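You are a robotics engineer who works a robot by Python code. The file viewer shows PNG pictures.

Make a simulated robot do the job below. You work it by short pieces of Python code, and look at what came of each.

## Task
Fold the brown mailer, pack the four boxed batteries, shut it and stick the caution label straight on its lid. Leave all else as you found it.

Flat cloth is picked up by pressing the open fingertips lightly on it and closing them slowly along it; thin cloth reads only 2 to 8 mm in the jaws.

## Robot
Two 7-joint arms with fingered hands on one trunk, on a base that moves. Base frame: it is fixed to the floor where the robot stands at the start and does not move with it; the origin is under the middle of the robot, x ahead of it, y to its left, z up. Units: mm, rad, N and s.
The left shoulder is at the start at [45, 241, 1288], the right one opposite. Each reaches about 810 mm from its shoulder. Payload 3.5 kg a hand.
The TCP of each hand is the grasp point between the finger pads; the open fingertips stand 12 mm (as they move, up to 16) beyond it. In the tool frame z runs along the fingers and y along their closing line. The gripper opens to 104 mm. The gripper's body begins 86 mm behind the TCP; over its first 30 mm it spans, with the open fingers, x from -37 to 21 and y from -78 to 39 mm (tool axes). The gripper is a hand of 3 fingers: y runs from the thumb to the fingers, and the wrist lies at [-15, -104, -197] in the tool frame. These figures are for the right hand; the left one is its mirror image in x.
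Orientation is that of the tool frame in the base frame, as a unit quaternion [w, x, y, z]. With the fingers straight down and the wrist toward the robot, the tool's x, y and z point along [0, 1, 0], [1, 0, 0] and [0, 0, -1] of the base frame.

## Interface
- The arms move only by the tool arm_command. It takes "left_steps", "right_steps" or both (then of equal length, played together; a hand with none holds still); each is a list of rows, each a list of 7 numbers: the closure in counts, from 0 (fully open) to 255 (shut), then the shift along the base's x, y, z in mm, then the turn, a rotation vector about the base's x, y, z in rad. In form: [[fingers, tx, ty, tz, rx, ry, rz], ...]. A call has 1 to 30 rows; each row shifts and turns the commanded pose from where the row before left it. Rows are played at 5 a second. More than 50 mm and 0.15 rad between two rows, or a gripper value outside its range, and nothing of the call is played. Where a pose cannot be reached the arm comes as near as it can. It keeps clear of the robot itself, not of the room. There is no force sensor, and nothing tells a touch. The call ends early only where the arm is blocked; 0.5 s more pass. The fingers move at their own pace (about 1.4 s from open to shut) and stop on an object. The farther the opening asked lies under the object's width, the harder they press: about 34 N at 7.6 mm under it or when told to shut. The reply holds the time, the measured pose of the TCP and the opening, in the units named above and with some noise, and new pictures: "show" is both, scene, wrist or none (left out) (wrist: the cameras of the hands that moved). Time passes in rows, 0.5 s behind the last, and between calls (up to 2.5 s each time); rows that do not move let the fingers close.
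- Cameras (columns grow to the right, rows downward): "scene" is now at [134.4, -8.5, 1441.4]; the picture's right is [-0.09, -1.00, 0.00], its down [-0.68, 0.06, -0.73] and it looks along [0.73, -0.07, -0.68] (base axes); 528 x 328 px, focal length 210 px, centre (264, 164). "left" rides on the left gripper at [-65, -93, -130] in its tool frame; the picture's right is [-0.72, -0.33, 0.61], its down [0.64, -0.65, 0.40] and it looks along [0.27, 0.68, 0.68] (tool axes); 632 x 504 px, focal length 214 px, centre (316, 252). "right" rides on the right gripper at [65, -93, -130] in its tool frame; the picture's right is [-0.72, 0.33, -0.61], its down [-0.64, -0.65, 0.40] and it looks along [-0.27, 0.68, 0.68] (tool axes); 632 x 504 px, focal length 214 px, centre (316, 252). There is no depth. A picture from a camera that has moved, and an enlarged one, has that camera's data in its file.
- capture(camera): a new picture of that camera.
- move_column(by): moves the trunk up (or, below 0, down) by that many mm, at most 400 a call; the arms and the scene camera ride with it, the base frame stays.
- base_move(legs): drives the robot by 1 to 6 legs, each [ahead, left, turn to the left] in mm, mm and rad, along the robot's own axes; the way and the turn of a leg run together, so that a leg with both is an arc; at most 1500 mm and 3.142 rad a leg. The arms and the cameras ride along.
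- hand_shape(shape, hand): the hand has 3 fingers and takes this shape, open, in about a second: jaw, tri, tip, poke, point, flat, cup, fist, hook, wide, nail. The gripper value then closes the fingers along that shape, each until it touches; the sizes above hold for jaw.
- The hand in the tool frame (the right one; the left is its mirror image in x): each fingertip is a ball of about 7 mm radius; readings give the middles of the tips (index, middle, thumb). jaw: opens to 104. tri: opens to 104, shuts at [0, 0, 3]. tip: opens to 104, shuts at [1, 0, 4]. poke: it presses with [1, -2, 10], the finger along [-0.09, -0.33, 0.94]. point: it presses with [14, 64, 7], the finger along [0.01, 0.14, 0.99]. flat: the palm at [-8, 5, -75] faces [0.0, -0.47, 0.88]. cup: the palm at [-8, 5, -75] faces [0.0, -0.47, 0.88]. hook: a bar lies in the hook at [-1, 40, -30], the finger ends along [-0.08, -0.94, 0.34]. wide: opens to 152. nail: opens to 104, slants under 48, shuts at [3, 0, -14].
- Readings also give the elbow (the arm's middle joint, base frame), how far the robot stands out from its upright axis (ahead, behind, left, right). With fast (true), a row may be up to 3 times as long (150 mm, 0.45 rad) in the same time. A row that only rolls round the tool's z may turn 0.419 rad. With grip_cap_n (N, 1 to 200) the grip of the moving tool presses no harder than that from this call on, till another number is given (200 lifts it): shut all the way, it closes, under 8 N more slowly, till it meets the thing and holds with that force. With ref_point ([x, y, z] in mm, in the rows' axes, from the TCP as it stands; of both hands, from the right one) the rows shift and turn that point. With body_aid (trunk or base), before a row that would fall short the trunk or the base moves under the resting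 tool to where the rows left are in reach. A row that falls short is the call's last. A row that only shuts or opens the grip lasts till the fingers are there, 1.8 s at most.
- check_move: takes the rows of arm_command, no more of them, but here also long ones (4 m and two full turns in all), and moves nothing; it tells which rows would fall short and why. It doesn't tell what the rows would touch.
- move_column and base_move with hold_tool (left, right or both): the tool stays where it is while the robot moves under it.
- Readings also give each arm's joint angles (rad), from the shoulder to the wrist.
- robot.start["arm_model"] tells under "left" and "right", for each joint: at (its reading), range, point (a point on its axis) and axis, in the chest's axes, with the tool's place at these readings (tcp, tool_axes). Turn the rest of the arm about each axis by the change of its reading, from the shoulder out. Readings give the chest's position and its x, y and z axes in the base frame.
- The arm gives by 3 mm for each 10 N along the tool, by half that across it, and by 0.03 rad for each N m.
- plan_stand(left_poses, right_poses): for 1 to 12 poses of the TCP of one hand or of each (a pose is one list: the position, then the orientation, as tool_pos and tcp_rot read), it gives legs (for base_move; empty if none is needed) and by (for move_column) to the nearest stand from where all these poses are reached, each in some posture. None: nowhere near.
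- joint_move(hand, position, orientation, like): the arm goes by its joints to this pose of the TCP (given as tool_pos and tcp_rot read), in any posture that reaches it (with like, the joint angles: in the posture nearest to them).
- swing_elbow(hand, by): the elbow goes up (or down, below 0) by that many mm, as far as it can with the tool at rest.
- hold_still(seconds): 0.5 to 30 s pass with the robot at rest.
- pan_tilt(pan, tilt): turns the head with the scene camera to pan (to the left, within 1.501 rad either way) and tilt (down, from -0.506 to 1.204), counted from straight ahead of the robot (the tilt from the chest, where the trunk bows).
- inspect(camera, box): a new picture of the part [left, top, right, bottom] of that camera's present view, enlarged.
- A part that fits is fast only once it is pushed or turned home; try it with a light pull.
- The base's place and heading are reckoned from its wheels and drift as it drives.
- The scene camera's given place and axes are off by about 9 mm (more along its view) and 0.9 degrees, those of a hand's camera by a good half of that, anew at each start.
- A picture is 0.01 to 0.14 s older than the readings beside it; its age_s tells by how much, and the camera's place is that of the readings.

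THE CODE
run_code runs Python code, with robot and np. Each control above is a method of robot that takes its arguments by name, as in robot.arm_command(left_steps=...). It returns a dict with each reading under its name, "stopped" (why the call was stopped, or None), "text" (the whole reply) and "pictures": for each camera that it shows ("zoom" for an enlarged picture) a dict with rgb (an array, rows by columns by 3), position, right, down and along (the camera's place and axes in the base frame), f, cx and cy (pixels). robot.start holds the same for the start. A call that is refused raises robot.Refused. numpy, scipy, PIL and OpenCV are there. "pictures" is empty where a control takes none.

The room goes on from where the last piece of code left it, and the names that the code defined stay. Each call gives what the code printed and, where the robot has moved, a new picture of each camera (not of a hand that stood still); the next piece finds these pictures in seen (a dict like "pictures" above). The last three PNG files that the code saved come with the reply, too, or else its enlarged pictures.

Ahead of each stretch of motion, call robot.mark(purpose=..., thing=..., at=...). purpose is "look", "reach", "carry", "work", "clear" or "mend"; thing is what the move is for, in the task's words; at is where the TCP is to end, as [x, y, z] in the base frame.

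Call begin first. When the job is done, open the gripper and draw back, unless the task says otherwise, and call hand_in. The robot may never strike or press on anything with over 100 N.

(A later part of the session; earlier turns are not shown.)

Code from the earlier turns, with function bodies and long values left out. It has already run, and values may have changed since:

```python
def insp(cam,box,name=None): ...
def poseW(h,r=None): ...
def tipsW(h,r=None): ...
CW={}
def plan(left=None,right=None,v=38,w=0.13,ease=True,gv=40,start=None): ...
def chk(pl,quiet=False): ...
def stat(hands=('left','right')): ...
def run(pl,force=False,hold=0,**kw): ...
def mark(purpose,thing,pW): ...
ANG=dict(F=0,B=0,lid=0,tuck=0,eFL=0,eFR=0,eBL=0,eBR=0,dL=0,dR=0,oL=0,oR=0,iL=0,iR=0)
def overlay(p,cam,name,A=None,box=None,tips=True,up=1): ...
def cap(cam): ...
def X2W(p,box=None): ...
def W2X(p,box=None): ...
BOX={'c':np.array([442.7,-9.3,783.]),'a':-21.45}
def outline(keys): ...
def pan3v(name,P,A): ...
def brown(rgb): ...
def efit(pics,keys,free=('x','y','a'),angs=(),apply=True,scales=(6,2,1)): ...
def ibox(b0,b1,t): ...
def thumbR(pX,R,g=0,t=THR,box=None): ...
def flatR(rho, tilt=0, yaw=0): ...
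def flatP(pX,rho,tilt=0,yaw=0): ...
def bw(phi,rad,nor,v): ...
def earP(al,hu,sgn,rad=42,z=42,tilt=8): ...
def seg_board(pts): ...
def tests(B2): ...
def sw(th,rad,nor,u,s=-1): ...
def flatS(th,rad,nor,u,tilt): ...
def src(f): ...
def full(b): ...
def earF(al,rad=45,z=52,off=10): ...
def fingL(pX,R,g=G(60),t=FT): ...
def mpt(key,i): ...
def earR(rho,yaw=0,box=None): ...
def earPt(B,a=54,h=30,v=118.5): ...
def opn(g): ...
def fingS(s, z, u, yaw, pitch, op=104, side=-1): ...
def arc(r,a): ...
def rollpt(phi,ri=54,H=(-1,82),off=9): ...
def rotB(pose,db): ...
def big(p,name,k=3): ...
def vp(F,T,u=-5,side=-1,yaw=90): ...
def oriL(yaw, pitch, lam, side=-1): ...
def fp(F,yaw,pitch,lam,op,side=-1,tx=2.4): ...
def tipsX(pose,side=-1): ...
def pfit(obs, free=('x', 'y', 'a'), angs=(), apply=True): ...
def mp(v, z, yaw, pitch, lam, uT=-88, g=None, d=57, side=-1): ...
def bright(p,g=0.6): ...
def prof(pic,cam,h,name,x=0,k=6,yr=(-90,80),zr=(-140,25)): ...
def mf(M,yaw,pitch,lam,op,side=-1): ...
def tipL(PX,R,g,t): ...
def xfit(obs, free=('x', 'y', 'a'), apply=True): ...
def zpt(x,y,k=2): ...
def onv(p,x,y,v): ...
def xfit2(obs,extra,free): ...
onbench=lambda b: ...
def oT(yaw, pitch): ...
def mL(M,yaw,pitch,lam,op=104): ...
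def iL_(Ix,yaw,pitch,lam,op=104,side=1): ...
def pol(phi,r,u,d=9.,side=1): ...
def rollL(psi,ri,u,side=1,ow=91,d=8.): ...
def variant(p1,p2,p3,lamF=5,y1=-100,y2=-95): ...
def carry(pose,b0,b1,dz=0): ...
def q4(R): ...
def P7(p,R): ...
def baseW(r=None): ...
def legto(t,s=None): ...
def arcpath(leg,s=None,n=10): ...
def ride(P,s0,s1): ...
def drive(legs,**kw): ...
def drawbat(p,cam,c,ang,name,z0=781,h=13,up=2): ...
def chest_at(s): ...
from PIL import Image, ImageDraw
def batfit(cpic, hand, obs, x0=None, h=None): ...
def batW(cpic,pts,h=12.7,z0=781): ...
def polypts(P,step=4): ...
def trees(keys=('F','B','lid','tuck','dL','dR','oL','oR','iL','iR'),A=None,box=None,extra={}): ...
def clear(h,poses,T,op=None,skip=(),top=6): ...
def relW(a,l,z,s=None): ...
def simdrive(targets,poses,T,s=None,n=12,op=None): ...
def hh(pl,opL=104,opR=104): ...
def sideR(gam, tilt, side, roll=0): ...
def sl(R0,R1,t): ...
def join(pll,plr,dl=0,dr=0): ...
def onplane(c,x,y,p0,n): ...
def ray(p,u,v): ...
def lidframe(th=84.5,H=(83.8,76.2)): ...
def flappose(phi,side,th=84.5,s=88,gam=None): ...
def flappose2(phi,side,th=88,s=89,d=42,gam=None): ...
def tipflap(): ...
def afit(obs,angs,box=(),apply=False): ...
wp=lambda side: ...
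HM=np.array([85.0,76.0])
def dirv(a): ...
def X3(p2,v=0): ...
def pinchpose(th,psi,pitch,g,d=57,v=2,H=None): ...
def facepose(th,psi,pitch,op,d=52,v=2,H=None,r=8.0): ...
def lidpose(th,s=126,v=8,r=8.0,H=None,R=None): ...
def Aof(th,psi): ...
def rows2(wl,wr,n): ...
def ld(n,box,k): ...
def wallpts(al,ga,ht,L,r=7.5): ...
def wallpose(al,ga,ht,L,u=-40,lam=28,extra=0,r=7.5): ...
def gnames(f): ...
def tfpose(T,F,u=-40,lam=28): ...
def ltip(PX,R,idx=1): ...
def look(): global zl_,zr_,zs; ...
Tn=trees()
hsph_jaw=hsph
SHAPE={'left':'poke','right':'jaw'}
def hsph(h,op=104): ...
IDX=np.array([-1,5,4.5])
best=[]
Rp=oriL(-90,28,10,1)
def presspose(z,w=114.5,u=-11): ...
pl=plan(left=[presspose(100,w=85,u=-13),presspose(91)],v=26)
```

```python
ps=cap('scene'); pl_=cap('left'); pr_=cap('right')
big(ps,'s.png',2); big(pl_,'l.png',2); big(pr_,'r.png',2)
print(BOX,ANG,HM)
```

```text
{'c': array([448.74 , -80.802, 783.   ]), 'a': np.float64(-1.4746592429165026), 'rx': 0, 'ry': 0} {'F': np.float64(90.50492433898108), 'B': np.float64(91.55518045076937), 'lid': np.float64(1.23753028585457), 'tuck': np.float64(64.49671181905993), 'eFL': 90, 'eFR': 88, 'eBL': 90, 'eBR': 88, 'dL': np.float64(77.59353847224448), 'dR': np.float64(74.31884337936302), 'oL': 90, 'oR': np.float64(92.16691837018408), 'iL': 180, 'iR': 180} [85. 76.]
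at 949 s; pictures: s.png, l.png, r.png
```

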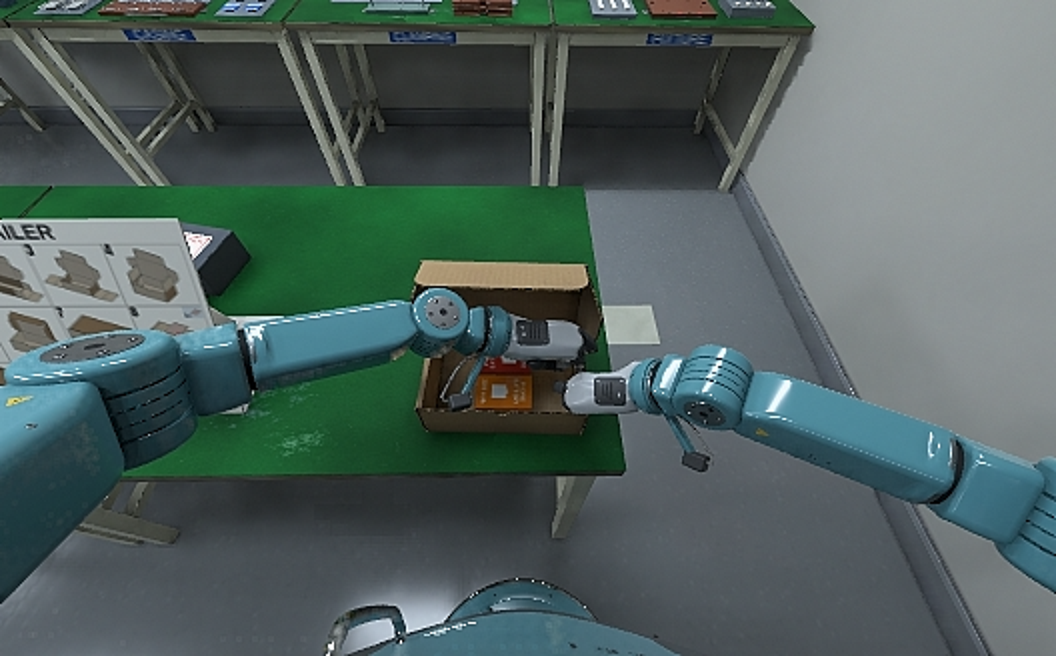

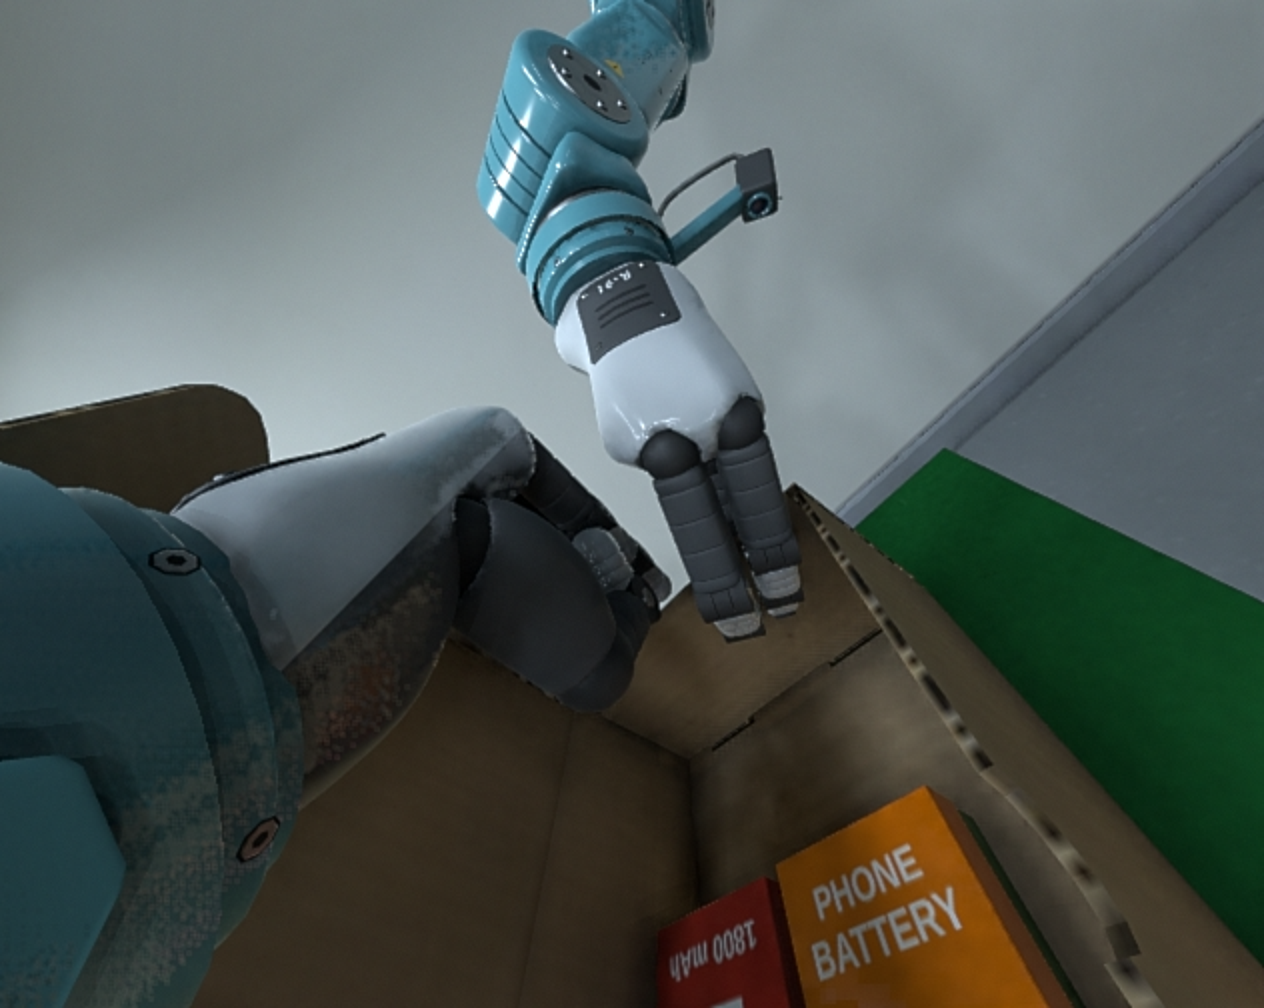

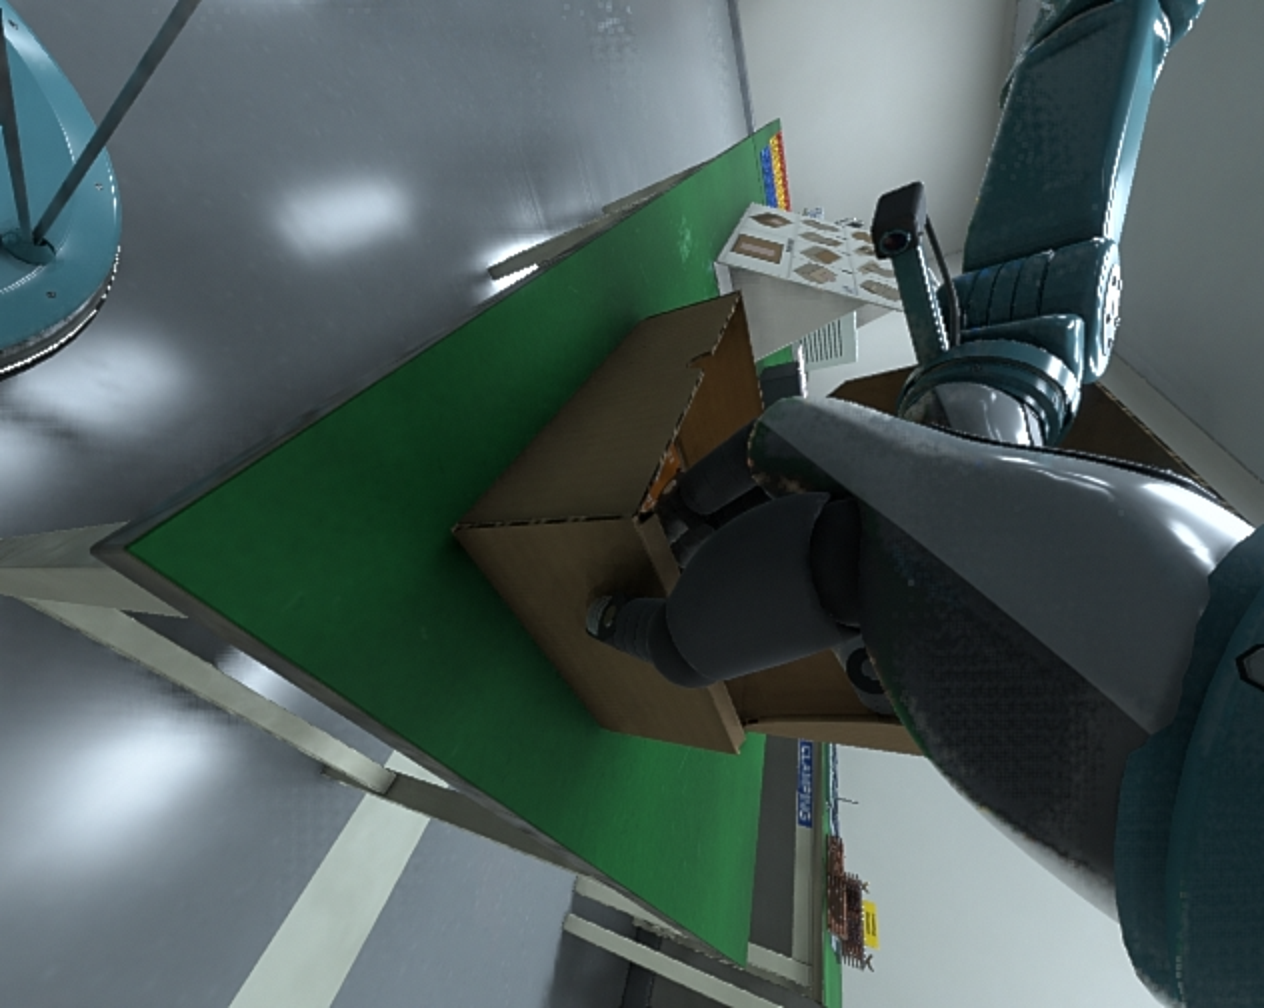

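```python
mark('mend','press the right wall down so that its tabs click into the slots',presspose(80,118)[0])
pl=rows2([presspose(89,118),presspose(83,118)],[CW['right'],CW['right']],[1,2])
r=run(pl,hold=1)
print(W2X(tipsW('left')[0]))
z=insp('left',[290,245,450,385])
```

```text
left p [ 435.6 -192.9  871.5] ypr [-86.7  28.5   9.1] err [ 0.6 -1.   3.8] rot err [-0.1 -0.2 -0. ] open 0.0 tips [[-1.0, -1.2, 3.1], [8.4, -3.8, -47.1], [-5.9, -3.0, -41.5]] q [ 1.02  0.33 -1.55  1.3   2.26 -0.37 -1.55] elbow [ 276.  208. 1098.]
right p [ 407.3 -198.1  836.2] ypr [ 88.9   1.3 -27.9] err [-0.8  0.7  2.4] rot err [ 0.1  0.  -0.1] open 6.5 tips [[4.9, 9.9, 2.8], [-11.3, 9.3, 4.0], [-0.1, -7.6, 2.4]] q [ 0.65  0.75 -1.2   1.87 -2.37  0.62  2.47] elbow [ 170. -526. 1077.]
[ -10.646 -112.846   85.087]
at 950 s; pictures: scene, left, 1103_zoom.png
```

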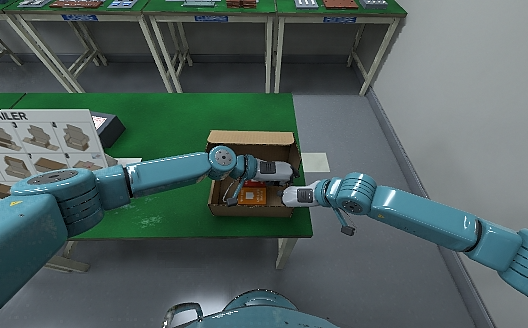

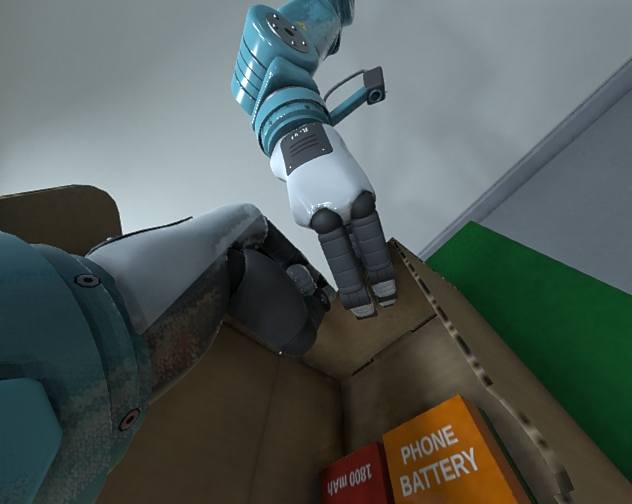

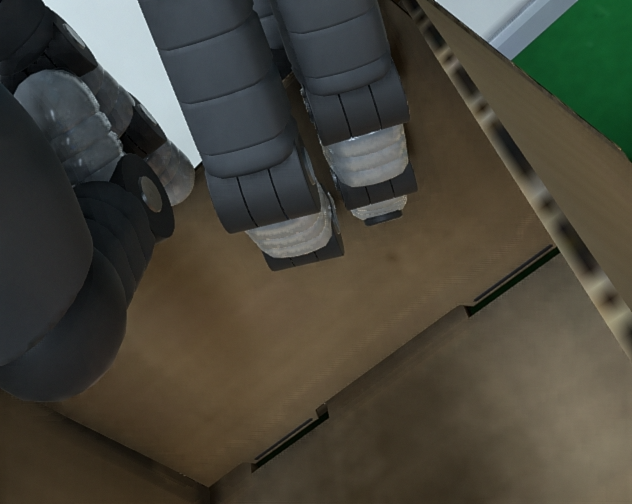

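```python
pl=rows2([presspose(78,120)],[CW['right']],[2])
r=run(pl,hold=1,grip_cap_n=12)
print(W2X(tipsW('left')[0]))
z=insp('left',[290,245,450,385])
```

```text
left p [ 436.  -193.5  871.3] ypr [-86.6  28.7   9. ] err [1.  0.4 8.6] rot err [-0.3 -0.2  0.1] open 0.0 tips [[-2.4, -1.5, 2.0], [8.4, -3.8, -47.1], [-5.9, -3.0, -41.5]] q [ 1.01  0.33 -1.54  1.3   2.26 -0.38 -1.56] elbow [ 272.  206. 1095.]
right p [ 407.5 -198.1  836.3] ypr [ 88.9   1.2 -28.2] err [-0.6  0.8  2.5] rot err [ 0.  -0.2 -0.1] open 7.3 tips [[6.6, 9.6, 3.2], [-10.7, 10.3, 3.3], [-0.3, -8.9, 2.5]] q [ 0.65  0.75 -1.2   1.87 -2.37  0.62  2.47] elbow [ 170. -526. 1077.]
[ -11.829 -112.789   85.481]
at 951 s; pictures: scene, 1107_zoom.png
```

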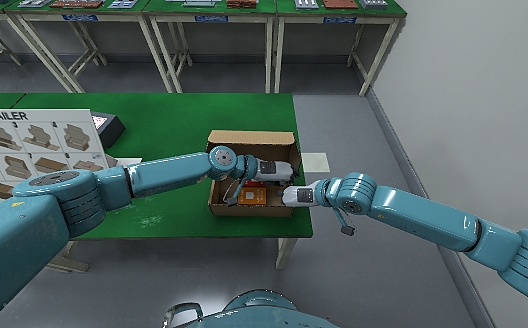

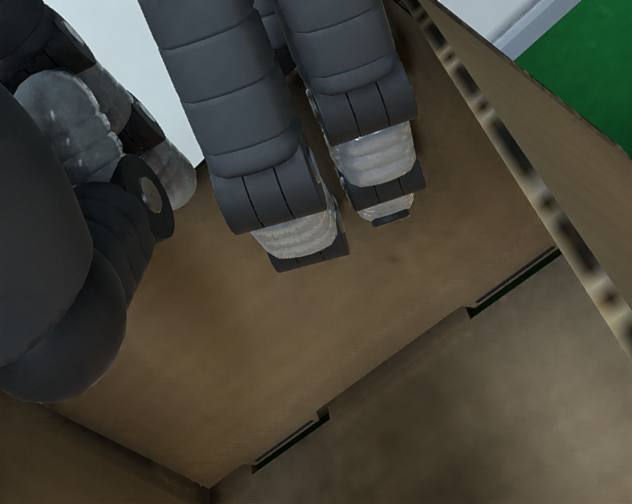

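```python
z1=insp('left',[395,298,445,338],'t1.png'); z2=insp('left',[335,345,385,385],'t2.png')
a=np.hstack([np.asarray(z1['rgb']),np.asarray(z2['rgb'])]).astype(float)
a=np.clip((a/255)**0.6*255*1.2,0,255)
Image.fromarray(a.astype('uint8')).save('t.png')
```

```text
at 951 s; pictures: t1.png, t2.png, t.png
```

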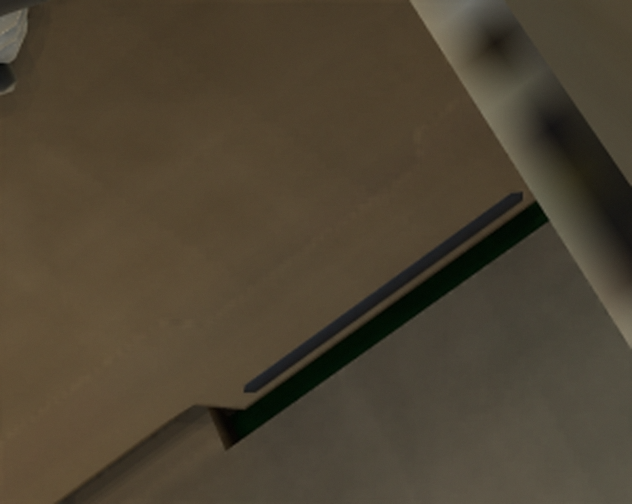

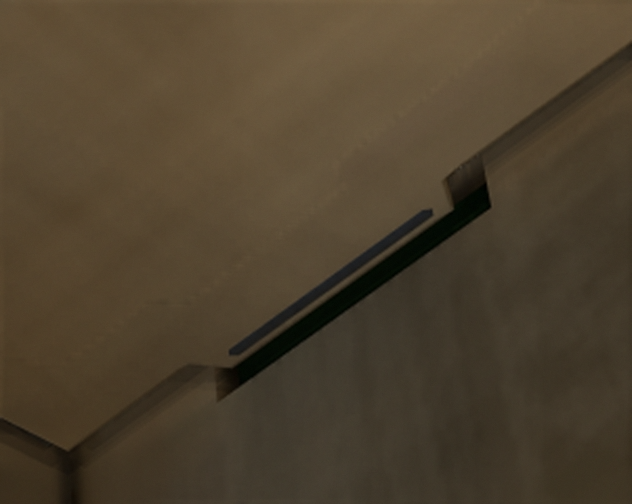

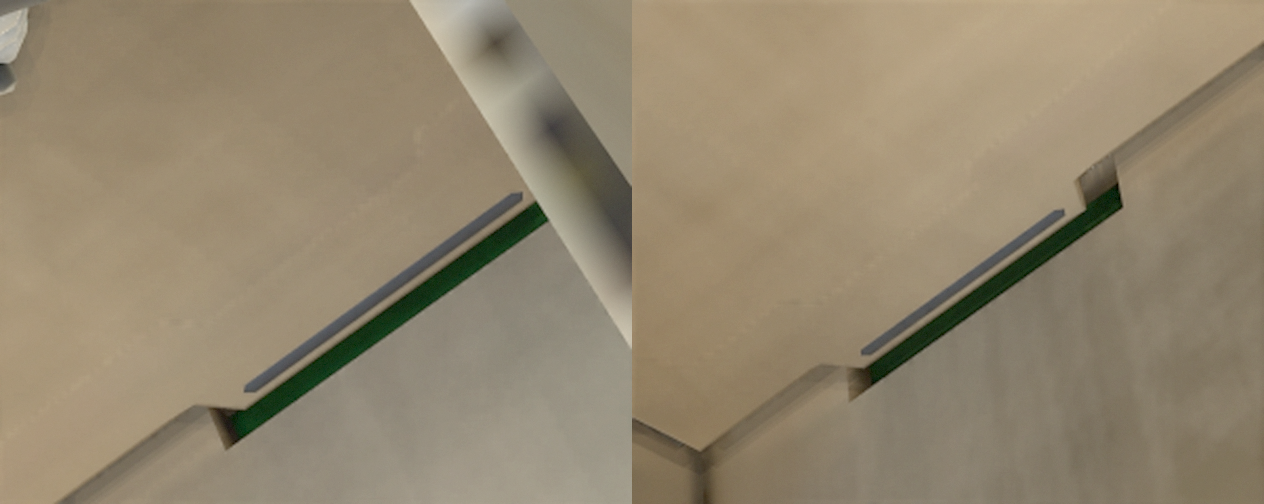

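```python
def tabs(name='t.png',b1=[395,298,445,338],b2=[335,345,385,385]):
    z1=insp('left',b1); z2=insp('left',b2)
    a=np.hstack([np.asarray(z1['rgb']),np.asarray(z2['rgb'])]).astype(float)
    a=np.clip((a/255)**0.6*255*1.2,0,255)
    Image.fromarray(a.astype('uint8')).save(name); return z1,z2
pl=rows2([presspose(71,121)],[CW['right']],[3])
r=run(pl,hold=1)
print(W2X(tipsW('left')[0]))
z=insp('left',[290,245,450,385],'z.png'); zz=tabs()
```

```text
left p [ 436.2 -194.1  868.2] ypr [-86.5  29.3   9. ] err [ 1.2  0.8 12.5] rot err [-0.9 -0.2  0. ] open 0.0 tips [[-2.7, 0.4, 3.1], [8.4, -3.8, -47.1], [-5.9, -3.0, -41.5]] q [ 0.99  0.32 -1.52  1.28  2.26 -0.39 -1.58] elbow [ 270.  204. 1092.]
right p [ 407.6 -201.8  835.1] ypr [ 88.9   0.9 -28. ] err [-0.5 -2.9  1.3] rot err [-0.3 -0.  -0.3] open 7.3 tips [[4.6, 10.1, 3.8], [-11.6, 9.9, 2.9], [-0.1, -9.7, 2.9]] q [ 0.65  0.75 -1.2   1.86 -2.37  0.62  2.47] elbow [ 172. -531. 1076.]
[ -11.751 -115.676   82.301]
at 953 s; pictures: scene, z.png, t.png
```

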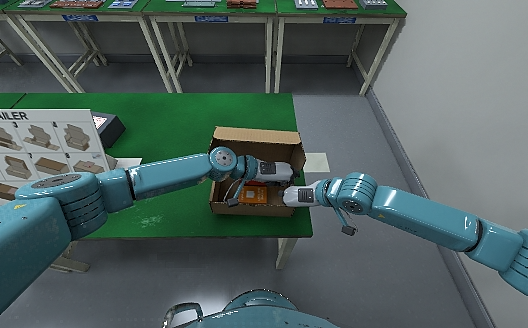

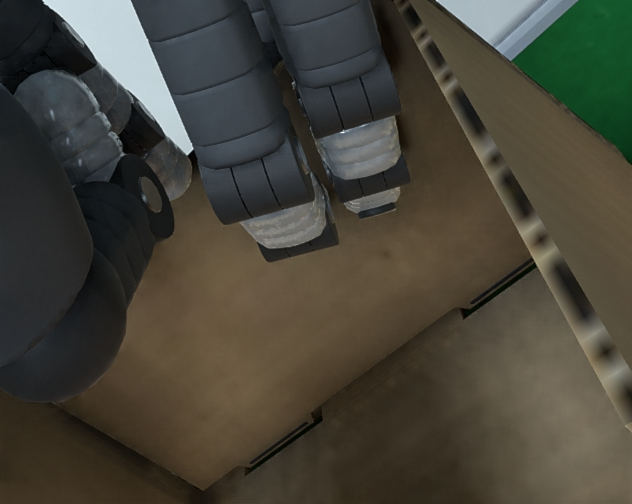

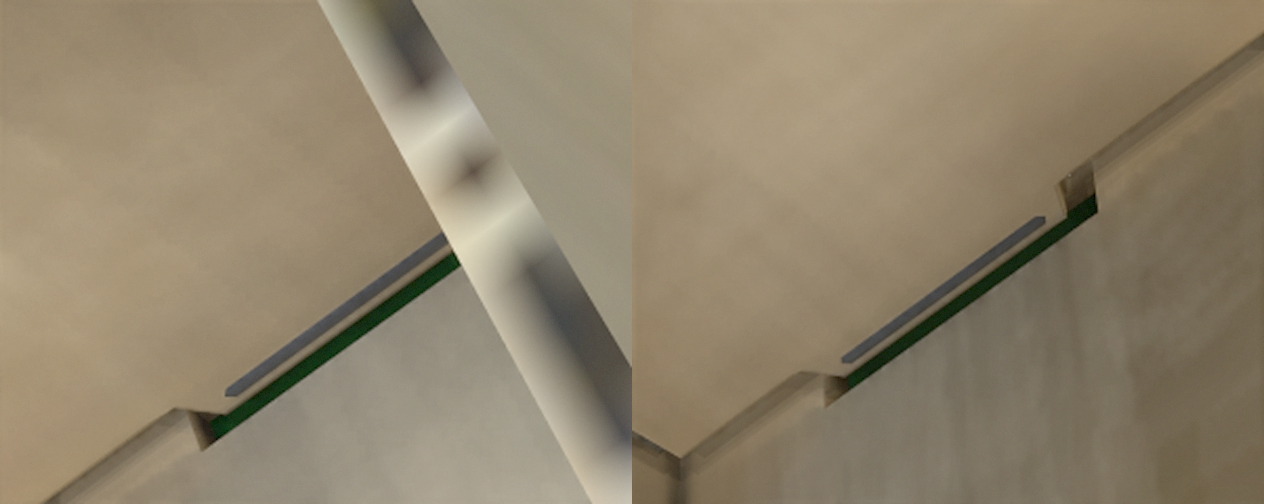

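```python
ps=cap('scene'); pr_=cap('right'); pl_=cap('left')
zs=insp('scene',[190,115,350,235],'zs.png'); big(pr_,'r.png',2); big(pl_,'l.png',2)
stat()
```

```text
left p [ 436.2 -194.1  868.2] ypr [-86.5  29.3   9. ] err [ 1.2  0.8 12.5] rot err [-0.9 -0.2  0. ] open 0.0 tips [[-2.7, 0.4, 3.1], [8.4, -3.8, -47.1], [-5.9, -3.0, -41.5]] q [ 0.99  0.32 -1.52  1.28  2.26 -0.39 -1.58] elbow [ 270.  204. 1092.]
right p [ 407.6 -201.8  835.1] ypr [ 88.9   0.9 -28. ] err [-0.5 -2.9  1.3] rot err [-0.3 -0.  -0.3] open 7.3 tips [[4.6, 10.1, 3.8], [-11.6, 9.9, 2.9], [-0.1, -9.7, 2.9]] q [ 0.65  0.75 -1.2   1.86 -2.37  0.62  2.47] elbow [ 172. -531. 1076.]
at 953 s; pictures: zs.png, r.png, l.png
```

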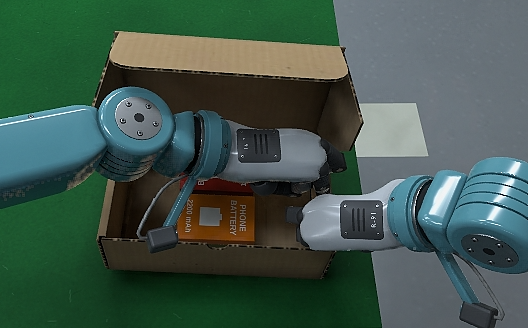

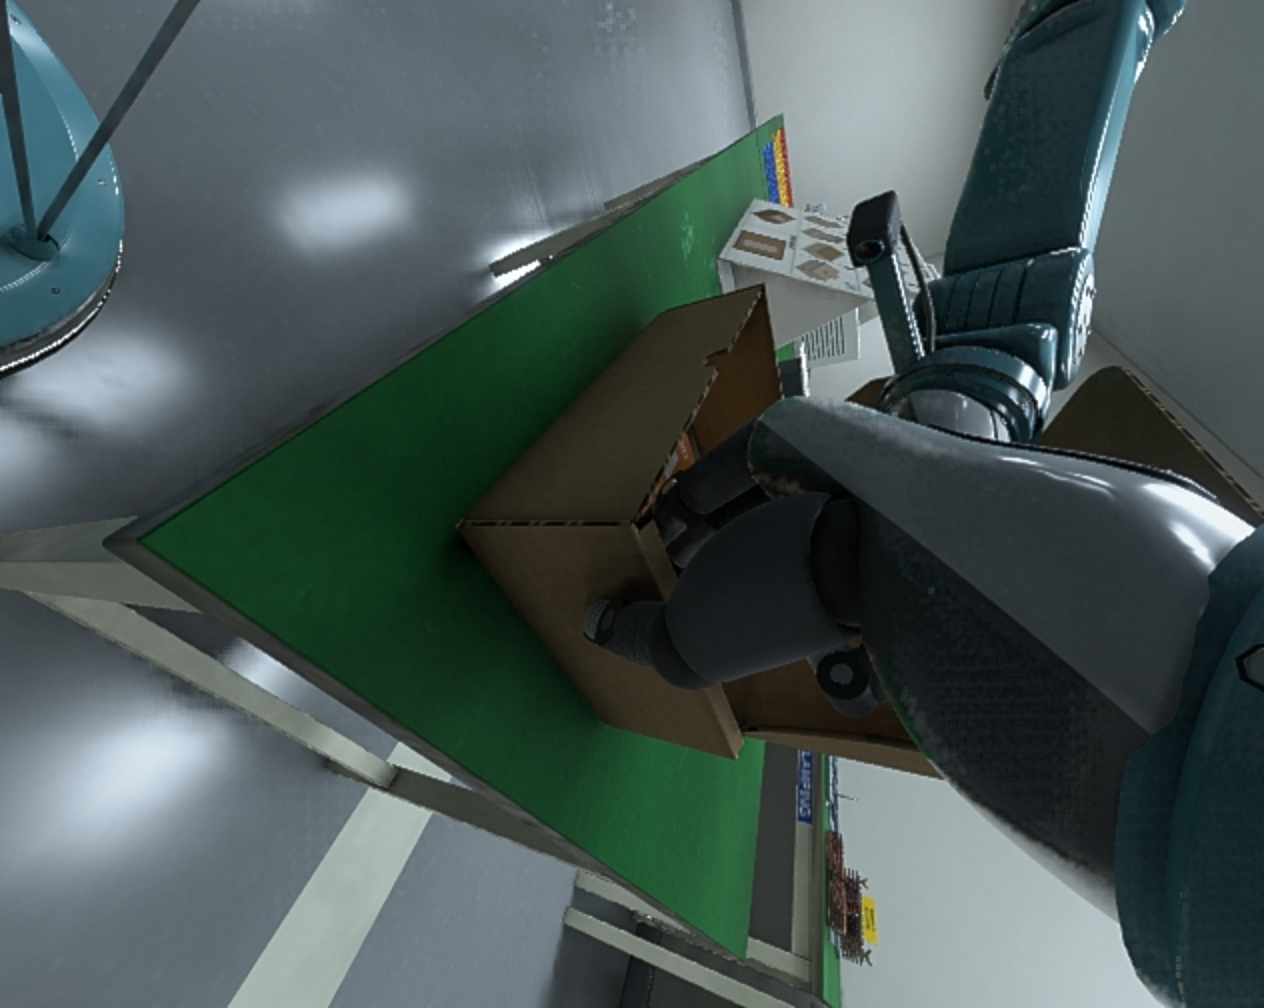

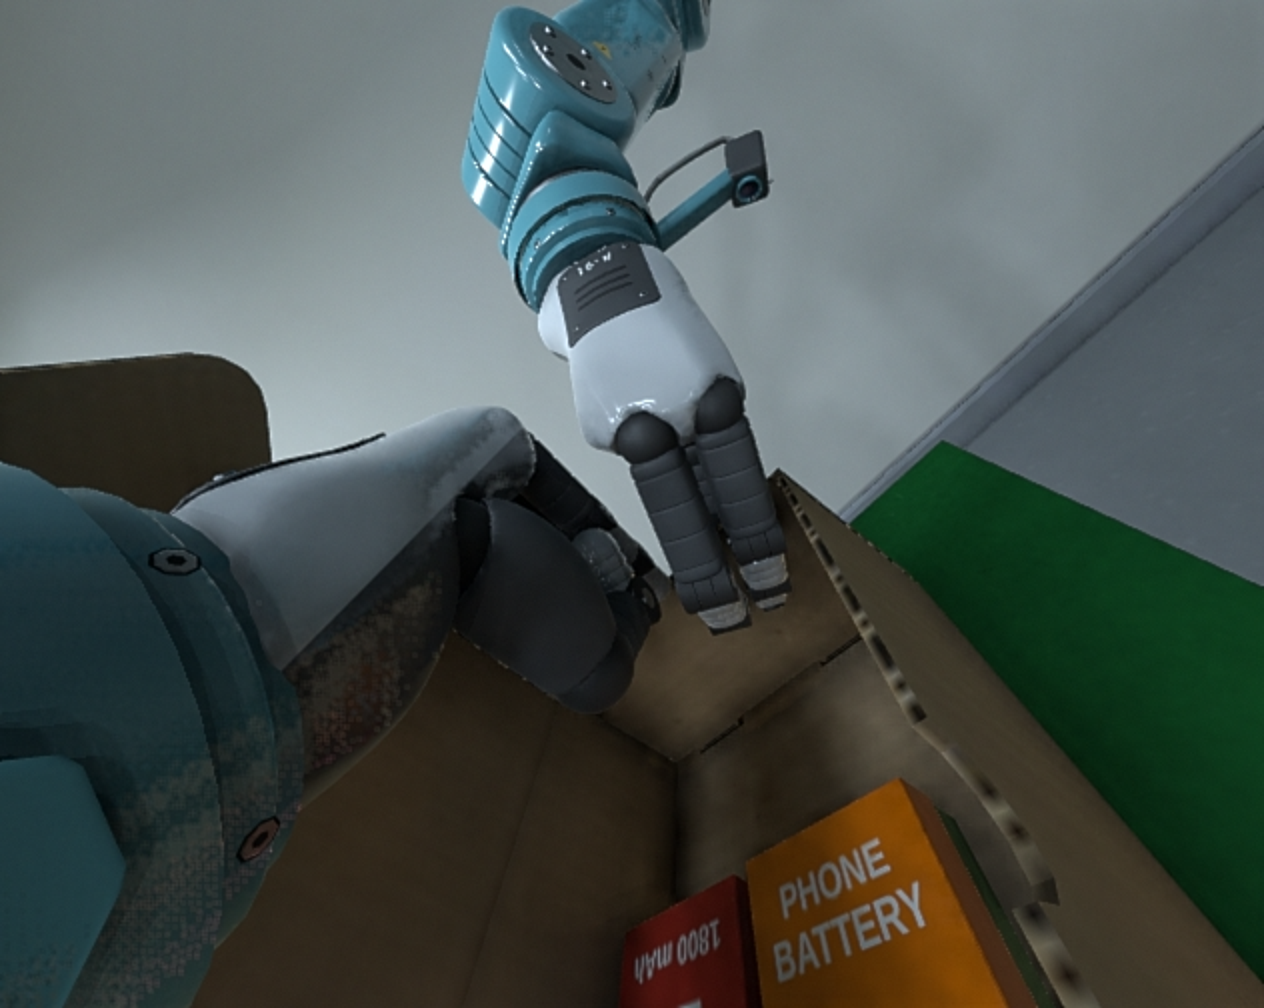

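```python
pl=rows2([presspose(82,119),presspose(91,119),presspose(91,122)],[CW['right']]*3,[3,2,1])
r=run(pl,hold=1,grip_cap_n=15)
print(W2X(tipsW('left')[0]), [W2X(t).round(1) for t in tipsW('right')])
z=insp('left',[290,245,450,385],'z.png'); zz=tabs()
```

```text
left p [ 434.9 -195.8  877.9] ypr [-86.9  28.4   9. ] err [-0.1  0.1  2.2] rot err [-0.1 -0.1 -0.2] open 0.0 tips [[-1.6, -0.6, 3.3], [8.4, -3.8, -47.1], [-5.9, -3.0, -41.5]] q [ 1.05  0.33 -1.59  1.32  2.29 -0.34 -1.54] elbow [ 279.  204. 1105.]
right p [ 407.9 -199.3  836.7] ypr [ 88.8   1.1 -28. ] err [-0.2 -0.5  2.9] rot err [-0.1 -0.  -0.3] open 6.2 tips [[6.8, 10.4, 2.9], [-10.8, 9.5, 3.9], [0.1, -9.3, 2.2]] q [ 0.65  0.75 -1.2   1.87 -2.37  0.62  2.47] elbow [ 174. -531. 1074.]
[ -11.9   -116.434   91.502] [array([ -42.5, -109.1,   48.1]), array([ -26.5, -109.9,   55.5]), array([ -36.7, -128.8,   51.6])]
at 954 s; pictures: scene, left, z.png, t.png
```

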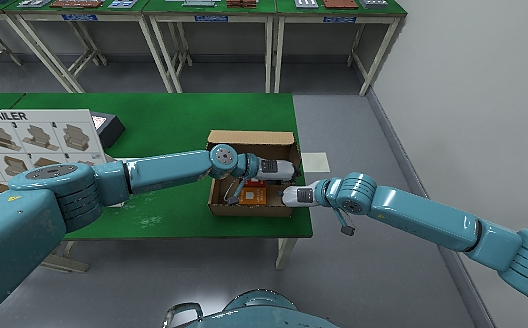

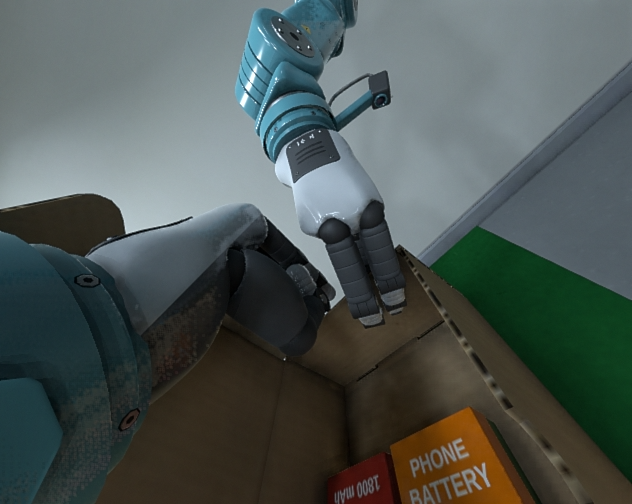

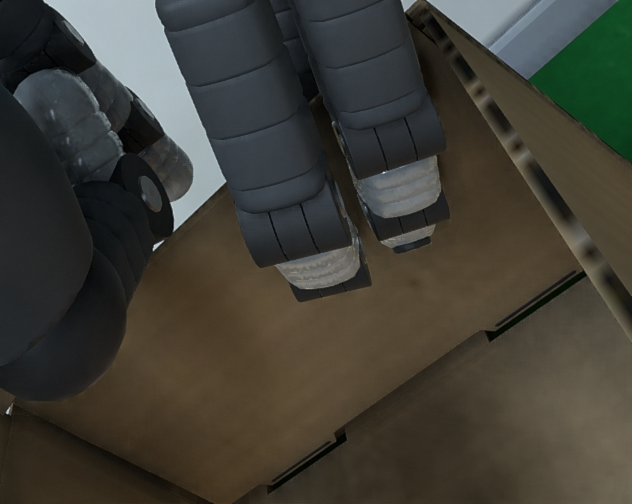

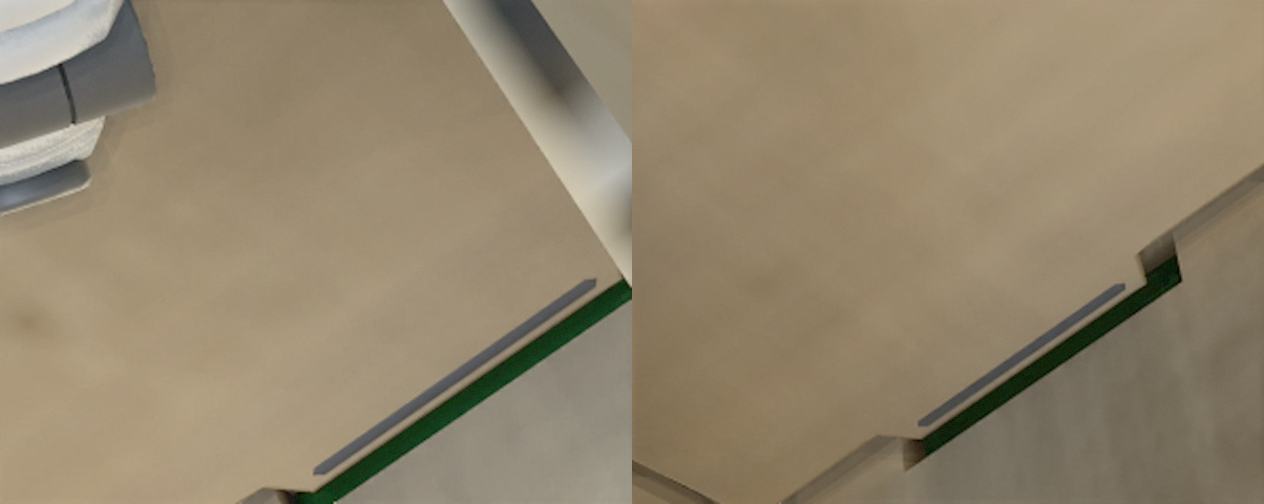

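```python
pl=rows2([presspose(86,122.8),presspose(77,122.8)],[CW['right']]*2,[1,3])
r=run(pl,hold=1,grip_cap_n=13)
print(W2X(tipsW('left')[0]), [W2X(t).round(1) for t in tipsW('right')])
z=insp('left',[290,245,450,385],'z.png'); zz=tabs(b1=[398,300,448,340],b2=[335,345,385,385])
```

```text
left p [ 437.3 -197.6  867.5] ypr [-86.7  28.6   9.1] err [ 2.4 -0.9  5.8] rot err [-0.2 -0.3 -0. ] open 0.0 tips [[-2.0, 2.4, 4.1], [8.4, -3.8, -47.1], [-5.9, -3.0, -41.5]] q [ 1.01  0.31 -1.55  1.28  2.28 -0.37 -1.58] elbow [ 272.  200. 1097.]
right p [ 408.2 -199.3  836.8] ypr [ 88.8   1.1 -28. ] err [ 0.2 -0.4  3. ] rot err [-0.1 -0.  -0.3] open 6.4 tips [[6.4, 10.2, 4.1], [-11.5, 10.8, 2.8], [-0.3, -9.0, 2.9]] q [ 0.65  0.74 -1.2   1.87 -2.38  0.62  2.47] elbow [ 174. -531. 1074.]
[  -9.635 -121.223   81.763] [array([ -41.3, -109.2,   47.3]), array([ -26.1, -108.5,   56.9]), array([ -35.7, -128.4,   51.2])]
at 956 s; pictures: scene, left, z.png, t.png
```

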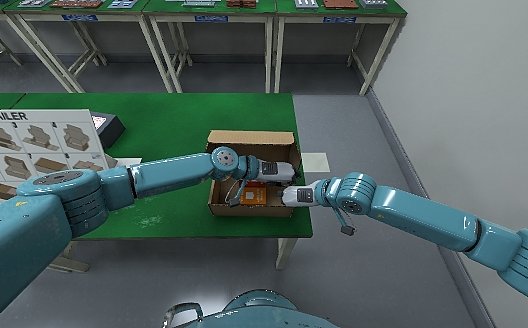

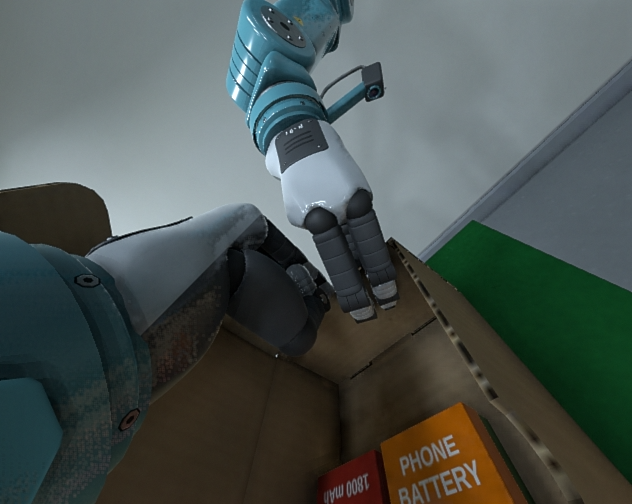

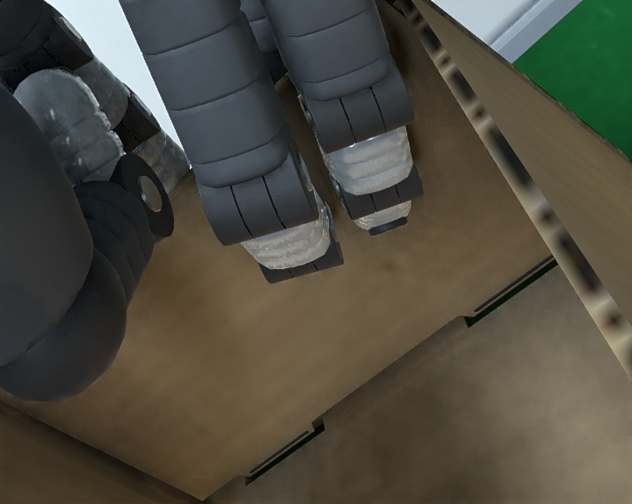

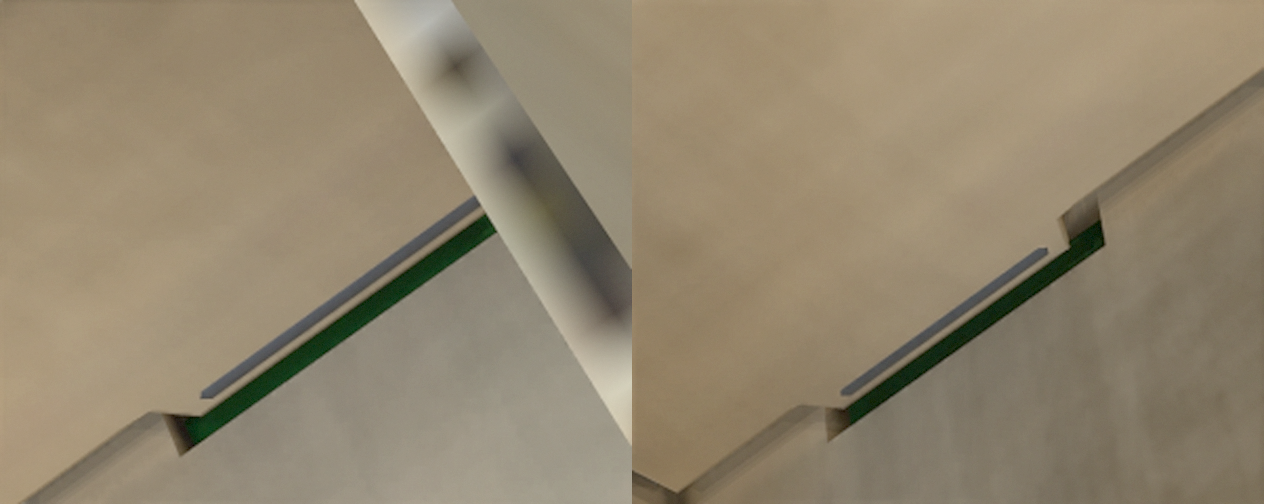

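```python
cr=CW['right']
pl=rows2([presspose(88,122.8),presspose(88,120.3),presspose(78,120.3)],[cr,cr,(cr[0]+[0,0,-3],cr[1],cr[2])],[2,1,3])
r=run(pl,hold=0)
print(W2X(tipsW('left')[0]), [W2X(t).round(1) for t in tipsW('right')])
z=insp('left',[290,245,450,385],'z.png'); zz=tabs(b1=[398,300,448,340],b2=[335,345,385,385])
```

```text
left p [ 435.3 -195.3  870.3] ypr [-86.7  28.7   9.1] err [ 0.3 -1.1  7.6] rot err [-0.3 -0.3 -0. ] open 0.0 tips [[-1.9, -1.8, 2.9], [8.4, -3.8, -47.1], [-5.9, -3.0, -41.5]] q [ 1.01  0.32 -1.55  1.29  2.27 -0.37 -1.56] elbow [ 270.  201. 1095.]
right p [ 407.  -198.3  836.8] ypr [ 88.7   1.2 -28.3] err [-1.1  0.6  6. ] rot err [ 0.  -0.3 -0.4] open 6.1 tips [[6.4, 10.2, 4.1], [-11.1, 10.0, 3.3], [-0.3, -9.0, 2.9]] q [ 0.65  0.74 -1.2   1.86 -2.38  0.62  2.47] elbow [ 170. -528. 1075.]
[ -11.837 -114.705   83.634] [array([ -42.5, -108.2,   47.4]), array([ -27.5, -108.4,   56.3]), array([ -36.9, -127.4,   51.2])]
at 958 s; pictures: scene, left, z.png, t.png
```

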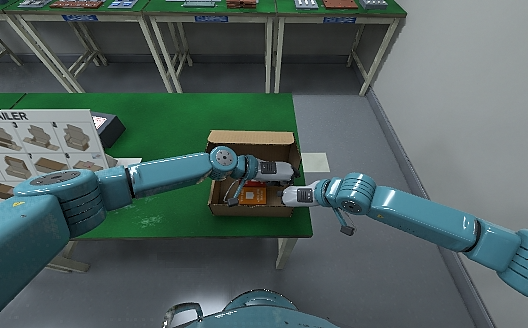

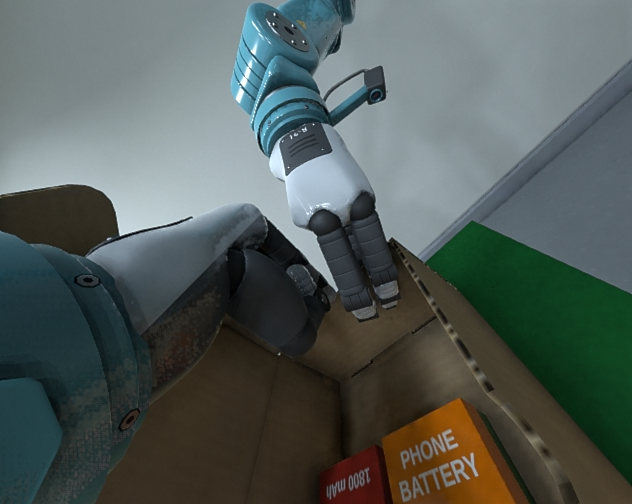

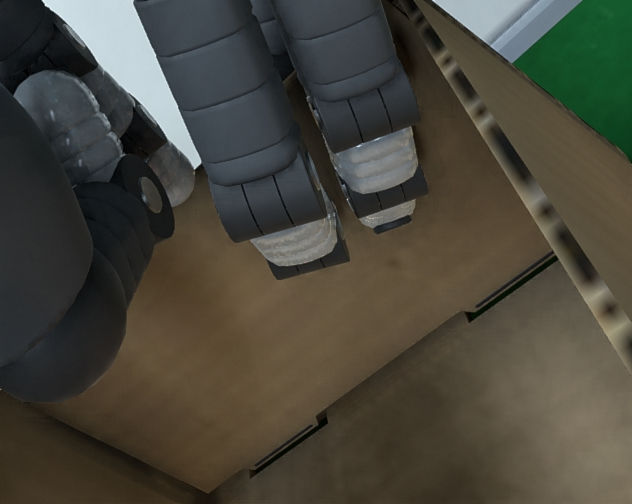

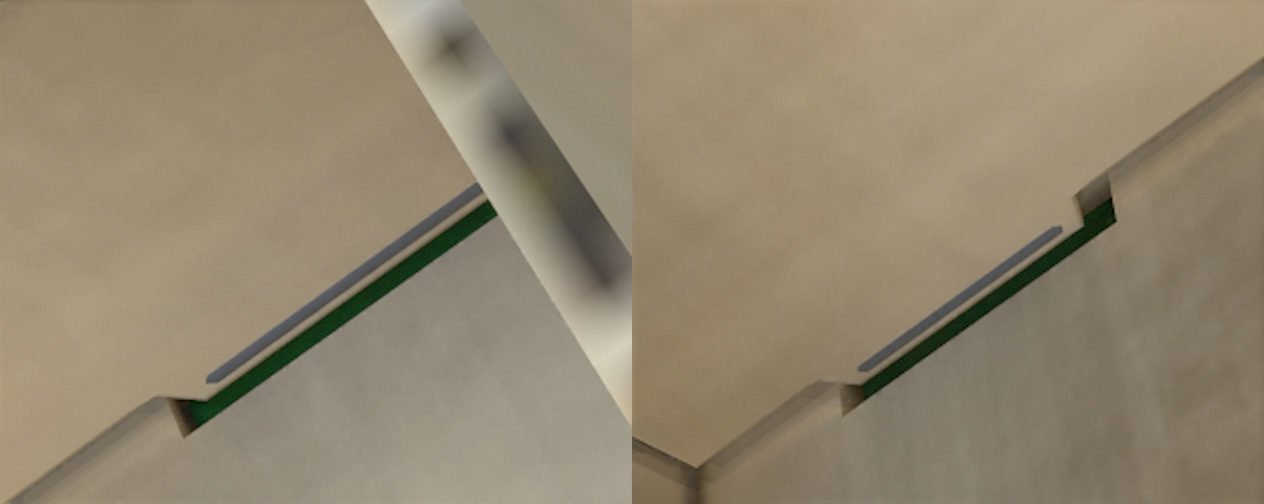

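```python
cr=CW['right']
pl=rows2([presspose(70,119.5)],[(cr[0]+[0,0,-2],cr[1],cr[2])],[2])
r=run(pl,hold=0)
print(W2X(tipsW('left')[0]), [W2X(t).round(1) for t in tipsW('right')])
z=insp('left',[290,245,450,385],'z.png'); zz=tabs(b1=[398,300,448,340],b2=[335,345,385,385])
```

```text
left p [ 435.2 -197.2  858.2] ypr [-86.8  28.7   9. ] err [ 0.1 -3.8  3.5] rot err [-0.3 -0.2 -0.1] open 0.0 tips [[-0.8, 8.2, 5.0], [8.4, -3.8, -47.1], [-5.9, -3.0, -41.5]] q [ 0.98  0.3  -1.52  1.25  2.27 -0.39 -1.6 ] elbow [ 269.  199. 1089.]
right p [ 407.1 -198.2  836.4] ypr [ 88.7   1.4 -28.3] err [-0.9  0.6  7.6] rot err [ 0.2 -0.3 -0.3] open 6.1 tips [[5.6, 9.8, 3.1], [-11.1, 10.0, 3.3], [-0.3, -9.0, 2.9]] q [ 0.65  0.74 -1.2   1.86 -2.38  0.62  2.47] elbow [ 172. -528. 1076.]
[ -10.513 -126.32    74.632] [array([ -42.2, -108.6,   48.2]), array([ -27.4, -108.3,   56. ]), array([ -36.8, -127.3,   50.8])]
at 958 s; pictures: scene, left, z.png, t.png
```

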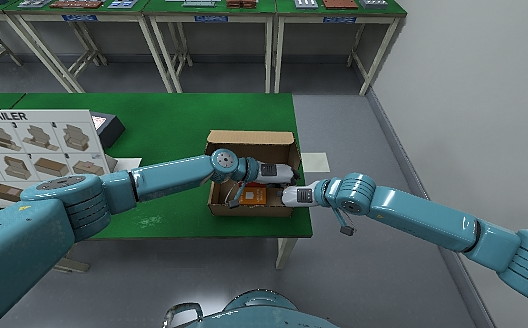

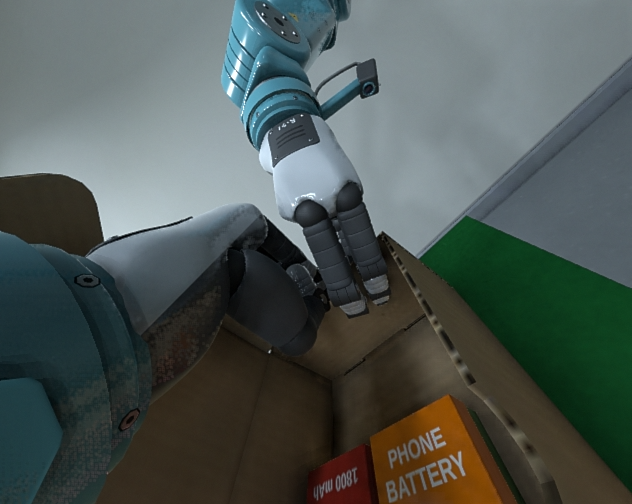

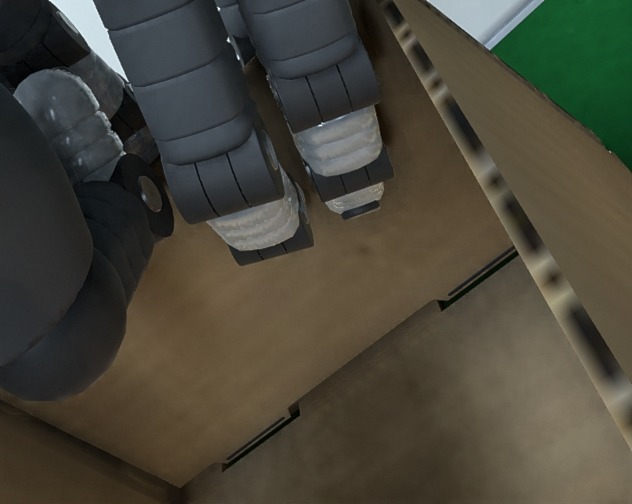

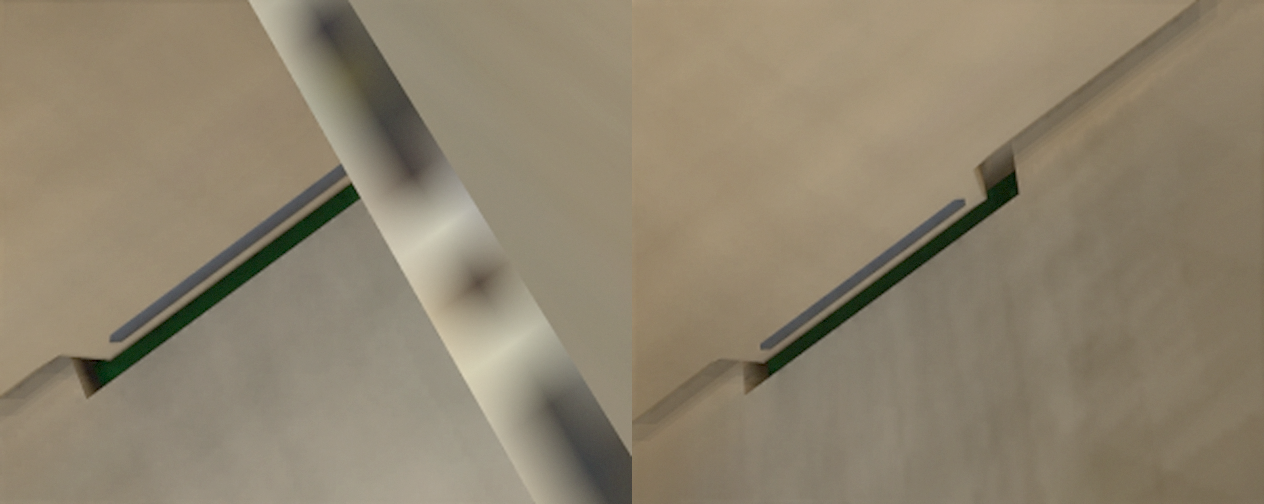

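```python
def br(p,g=0.6,k=1.2): return np.clip((np.asarray(p['rgb']).astype(float)/255)**g*255*k,0,255).astype('uint8')
za=insp('right',[295,235,355,283]); zb=insp('right',[345,340,405,388])
Image.fromarray(np.hstack([br(za),br(zb)])).save('ra.png')
zc=insp('left',[360,215,420,263]); zd=insp('left',[245,325,305,373])
Image.fromarray(np.hstack([br(zc),br(zd)])).save('la.png')
pr_=cap('right'); Image.fromarray(br(pr_)).resize((1264,1008),Image.LANCZOS).save('r.png')
```

```text
at 958 s; pictures: ra.png, la.png, r.png
```

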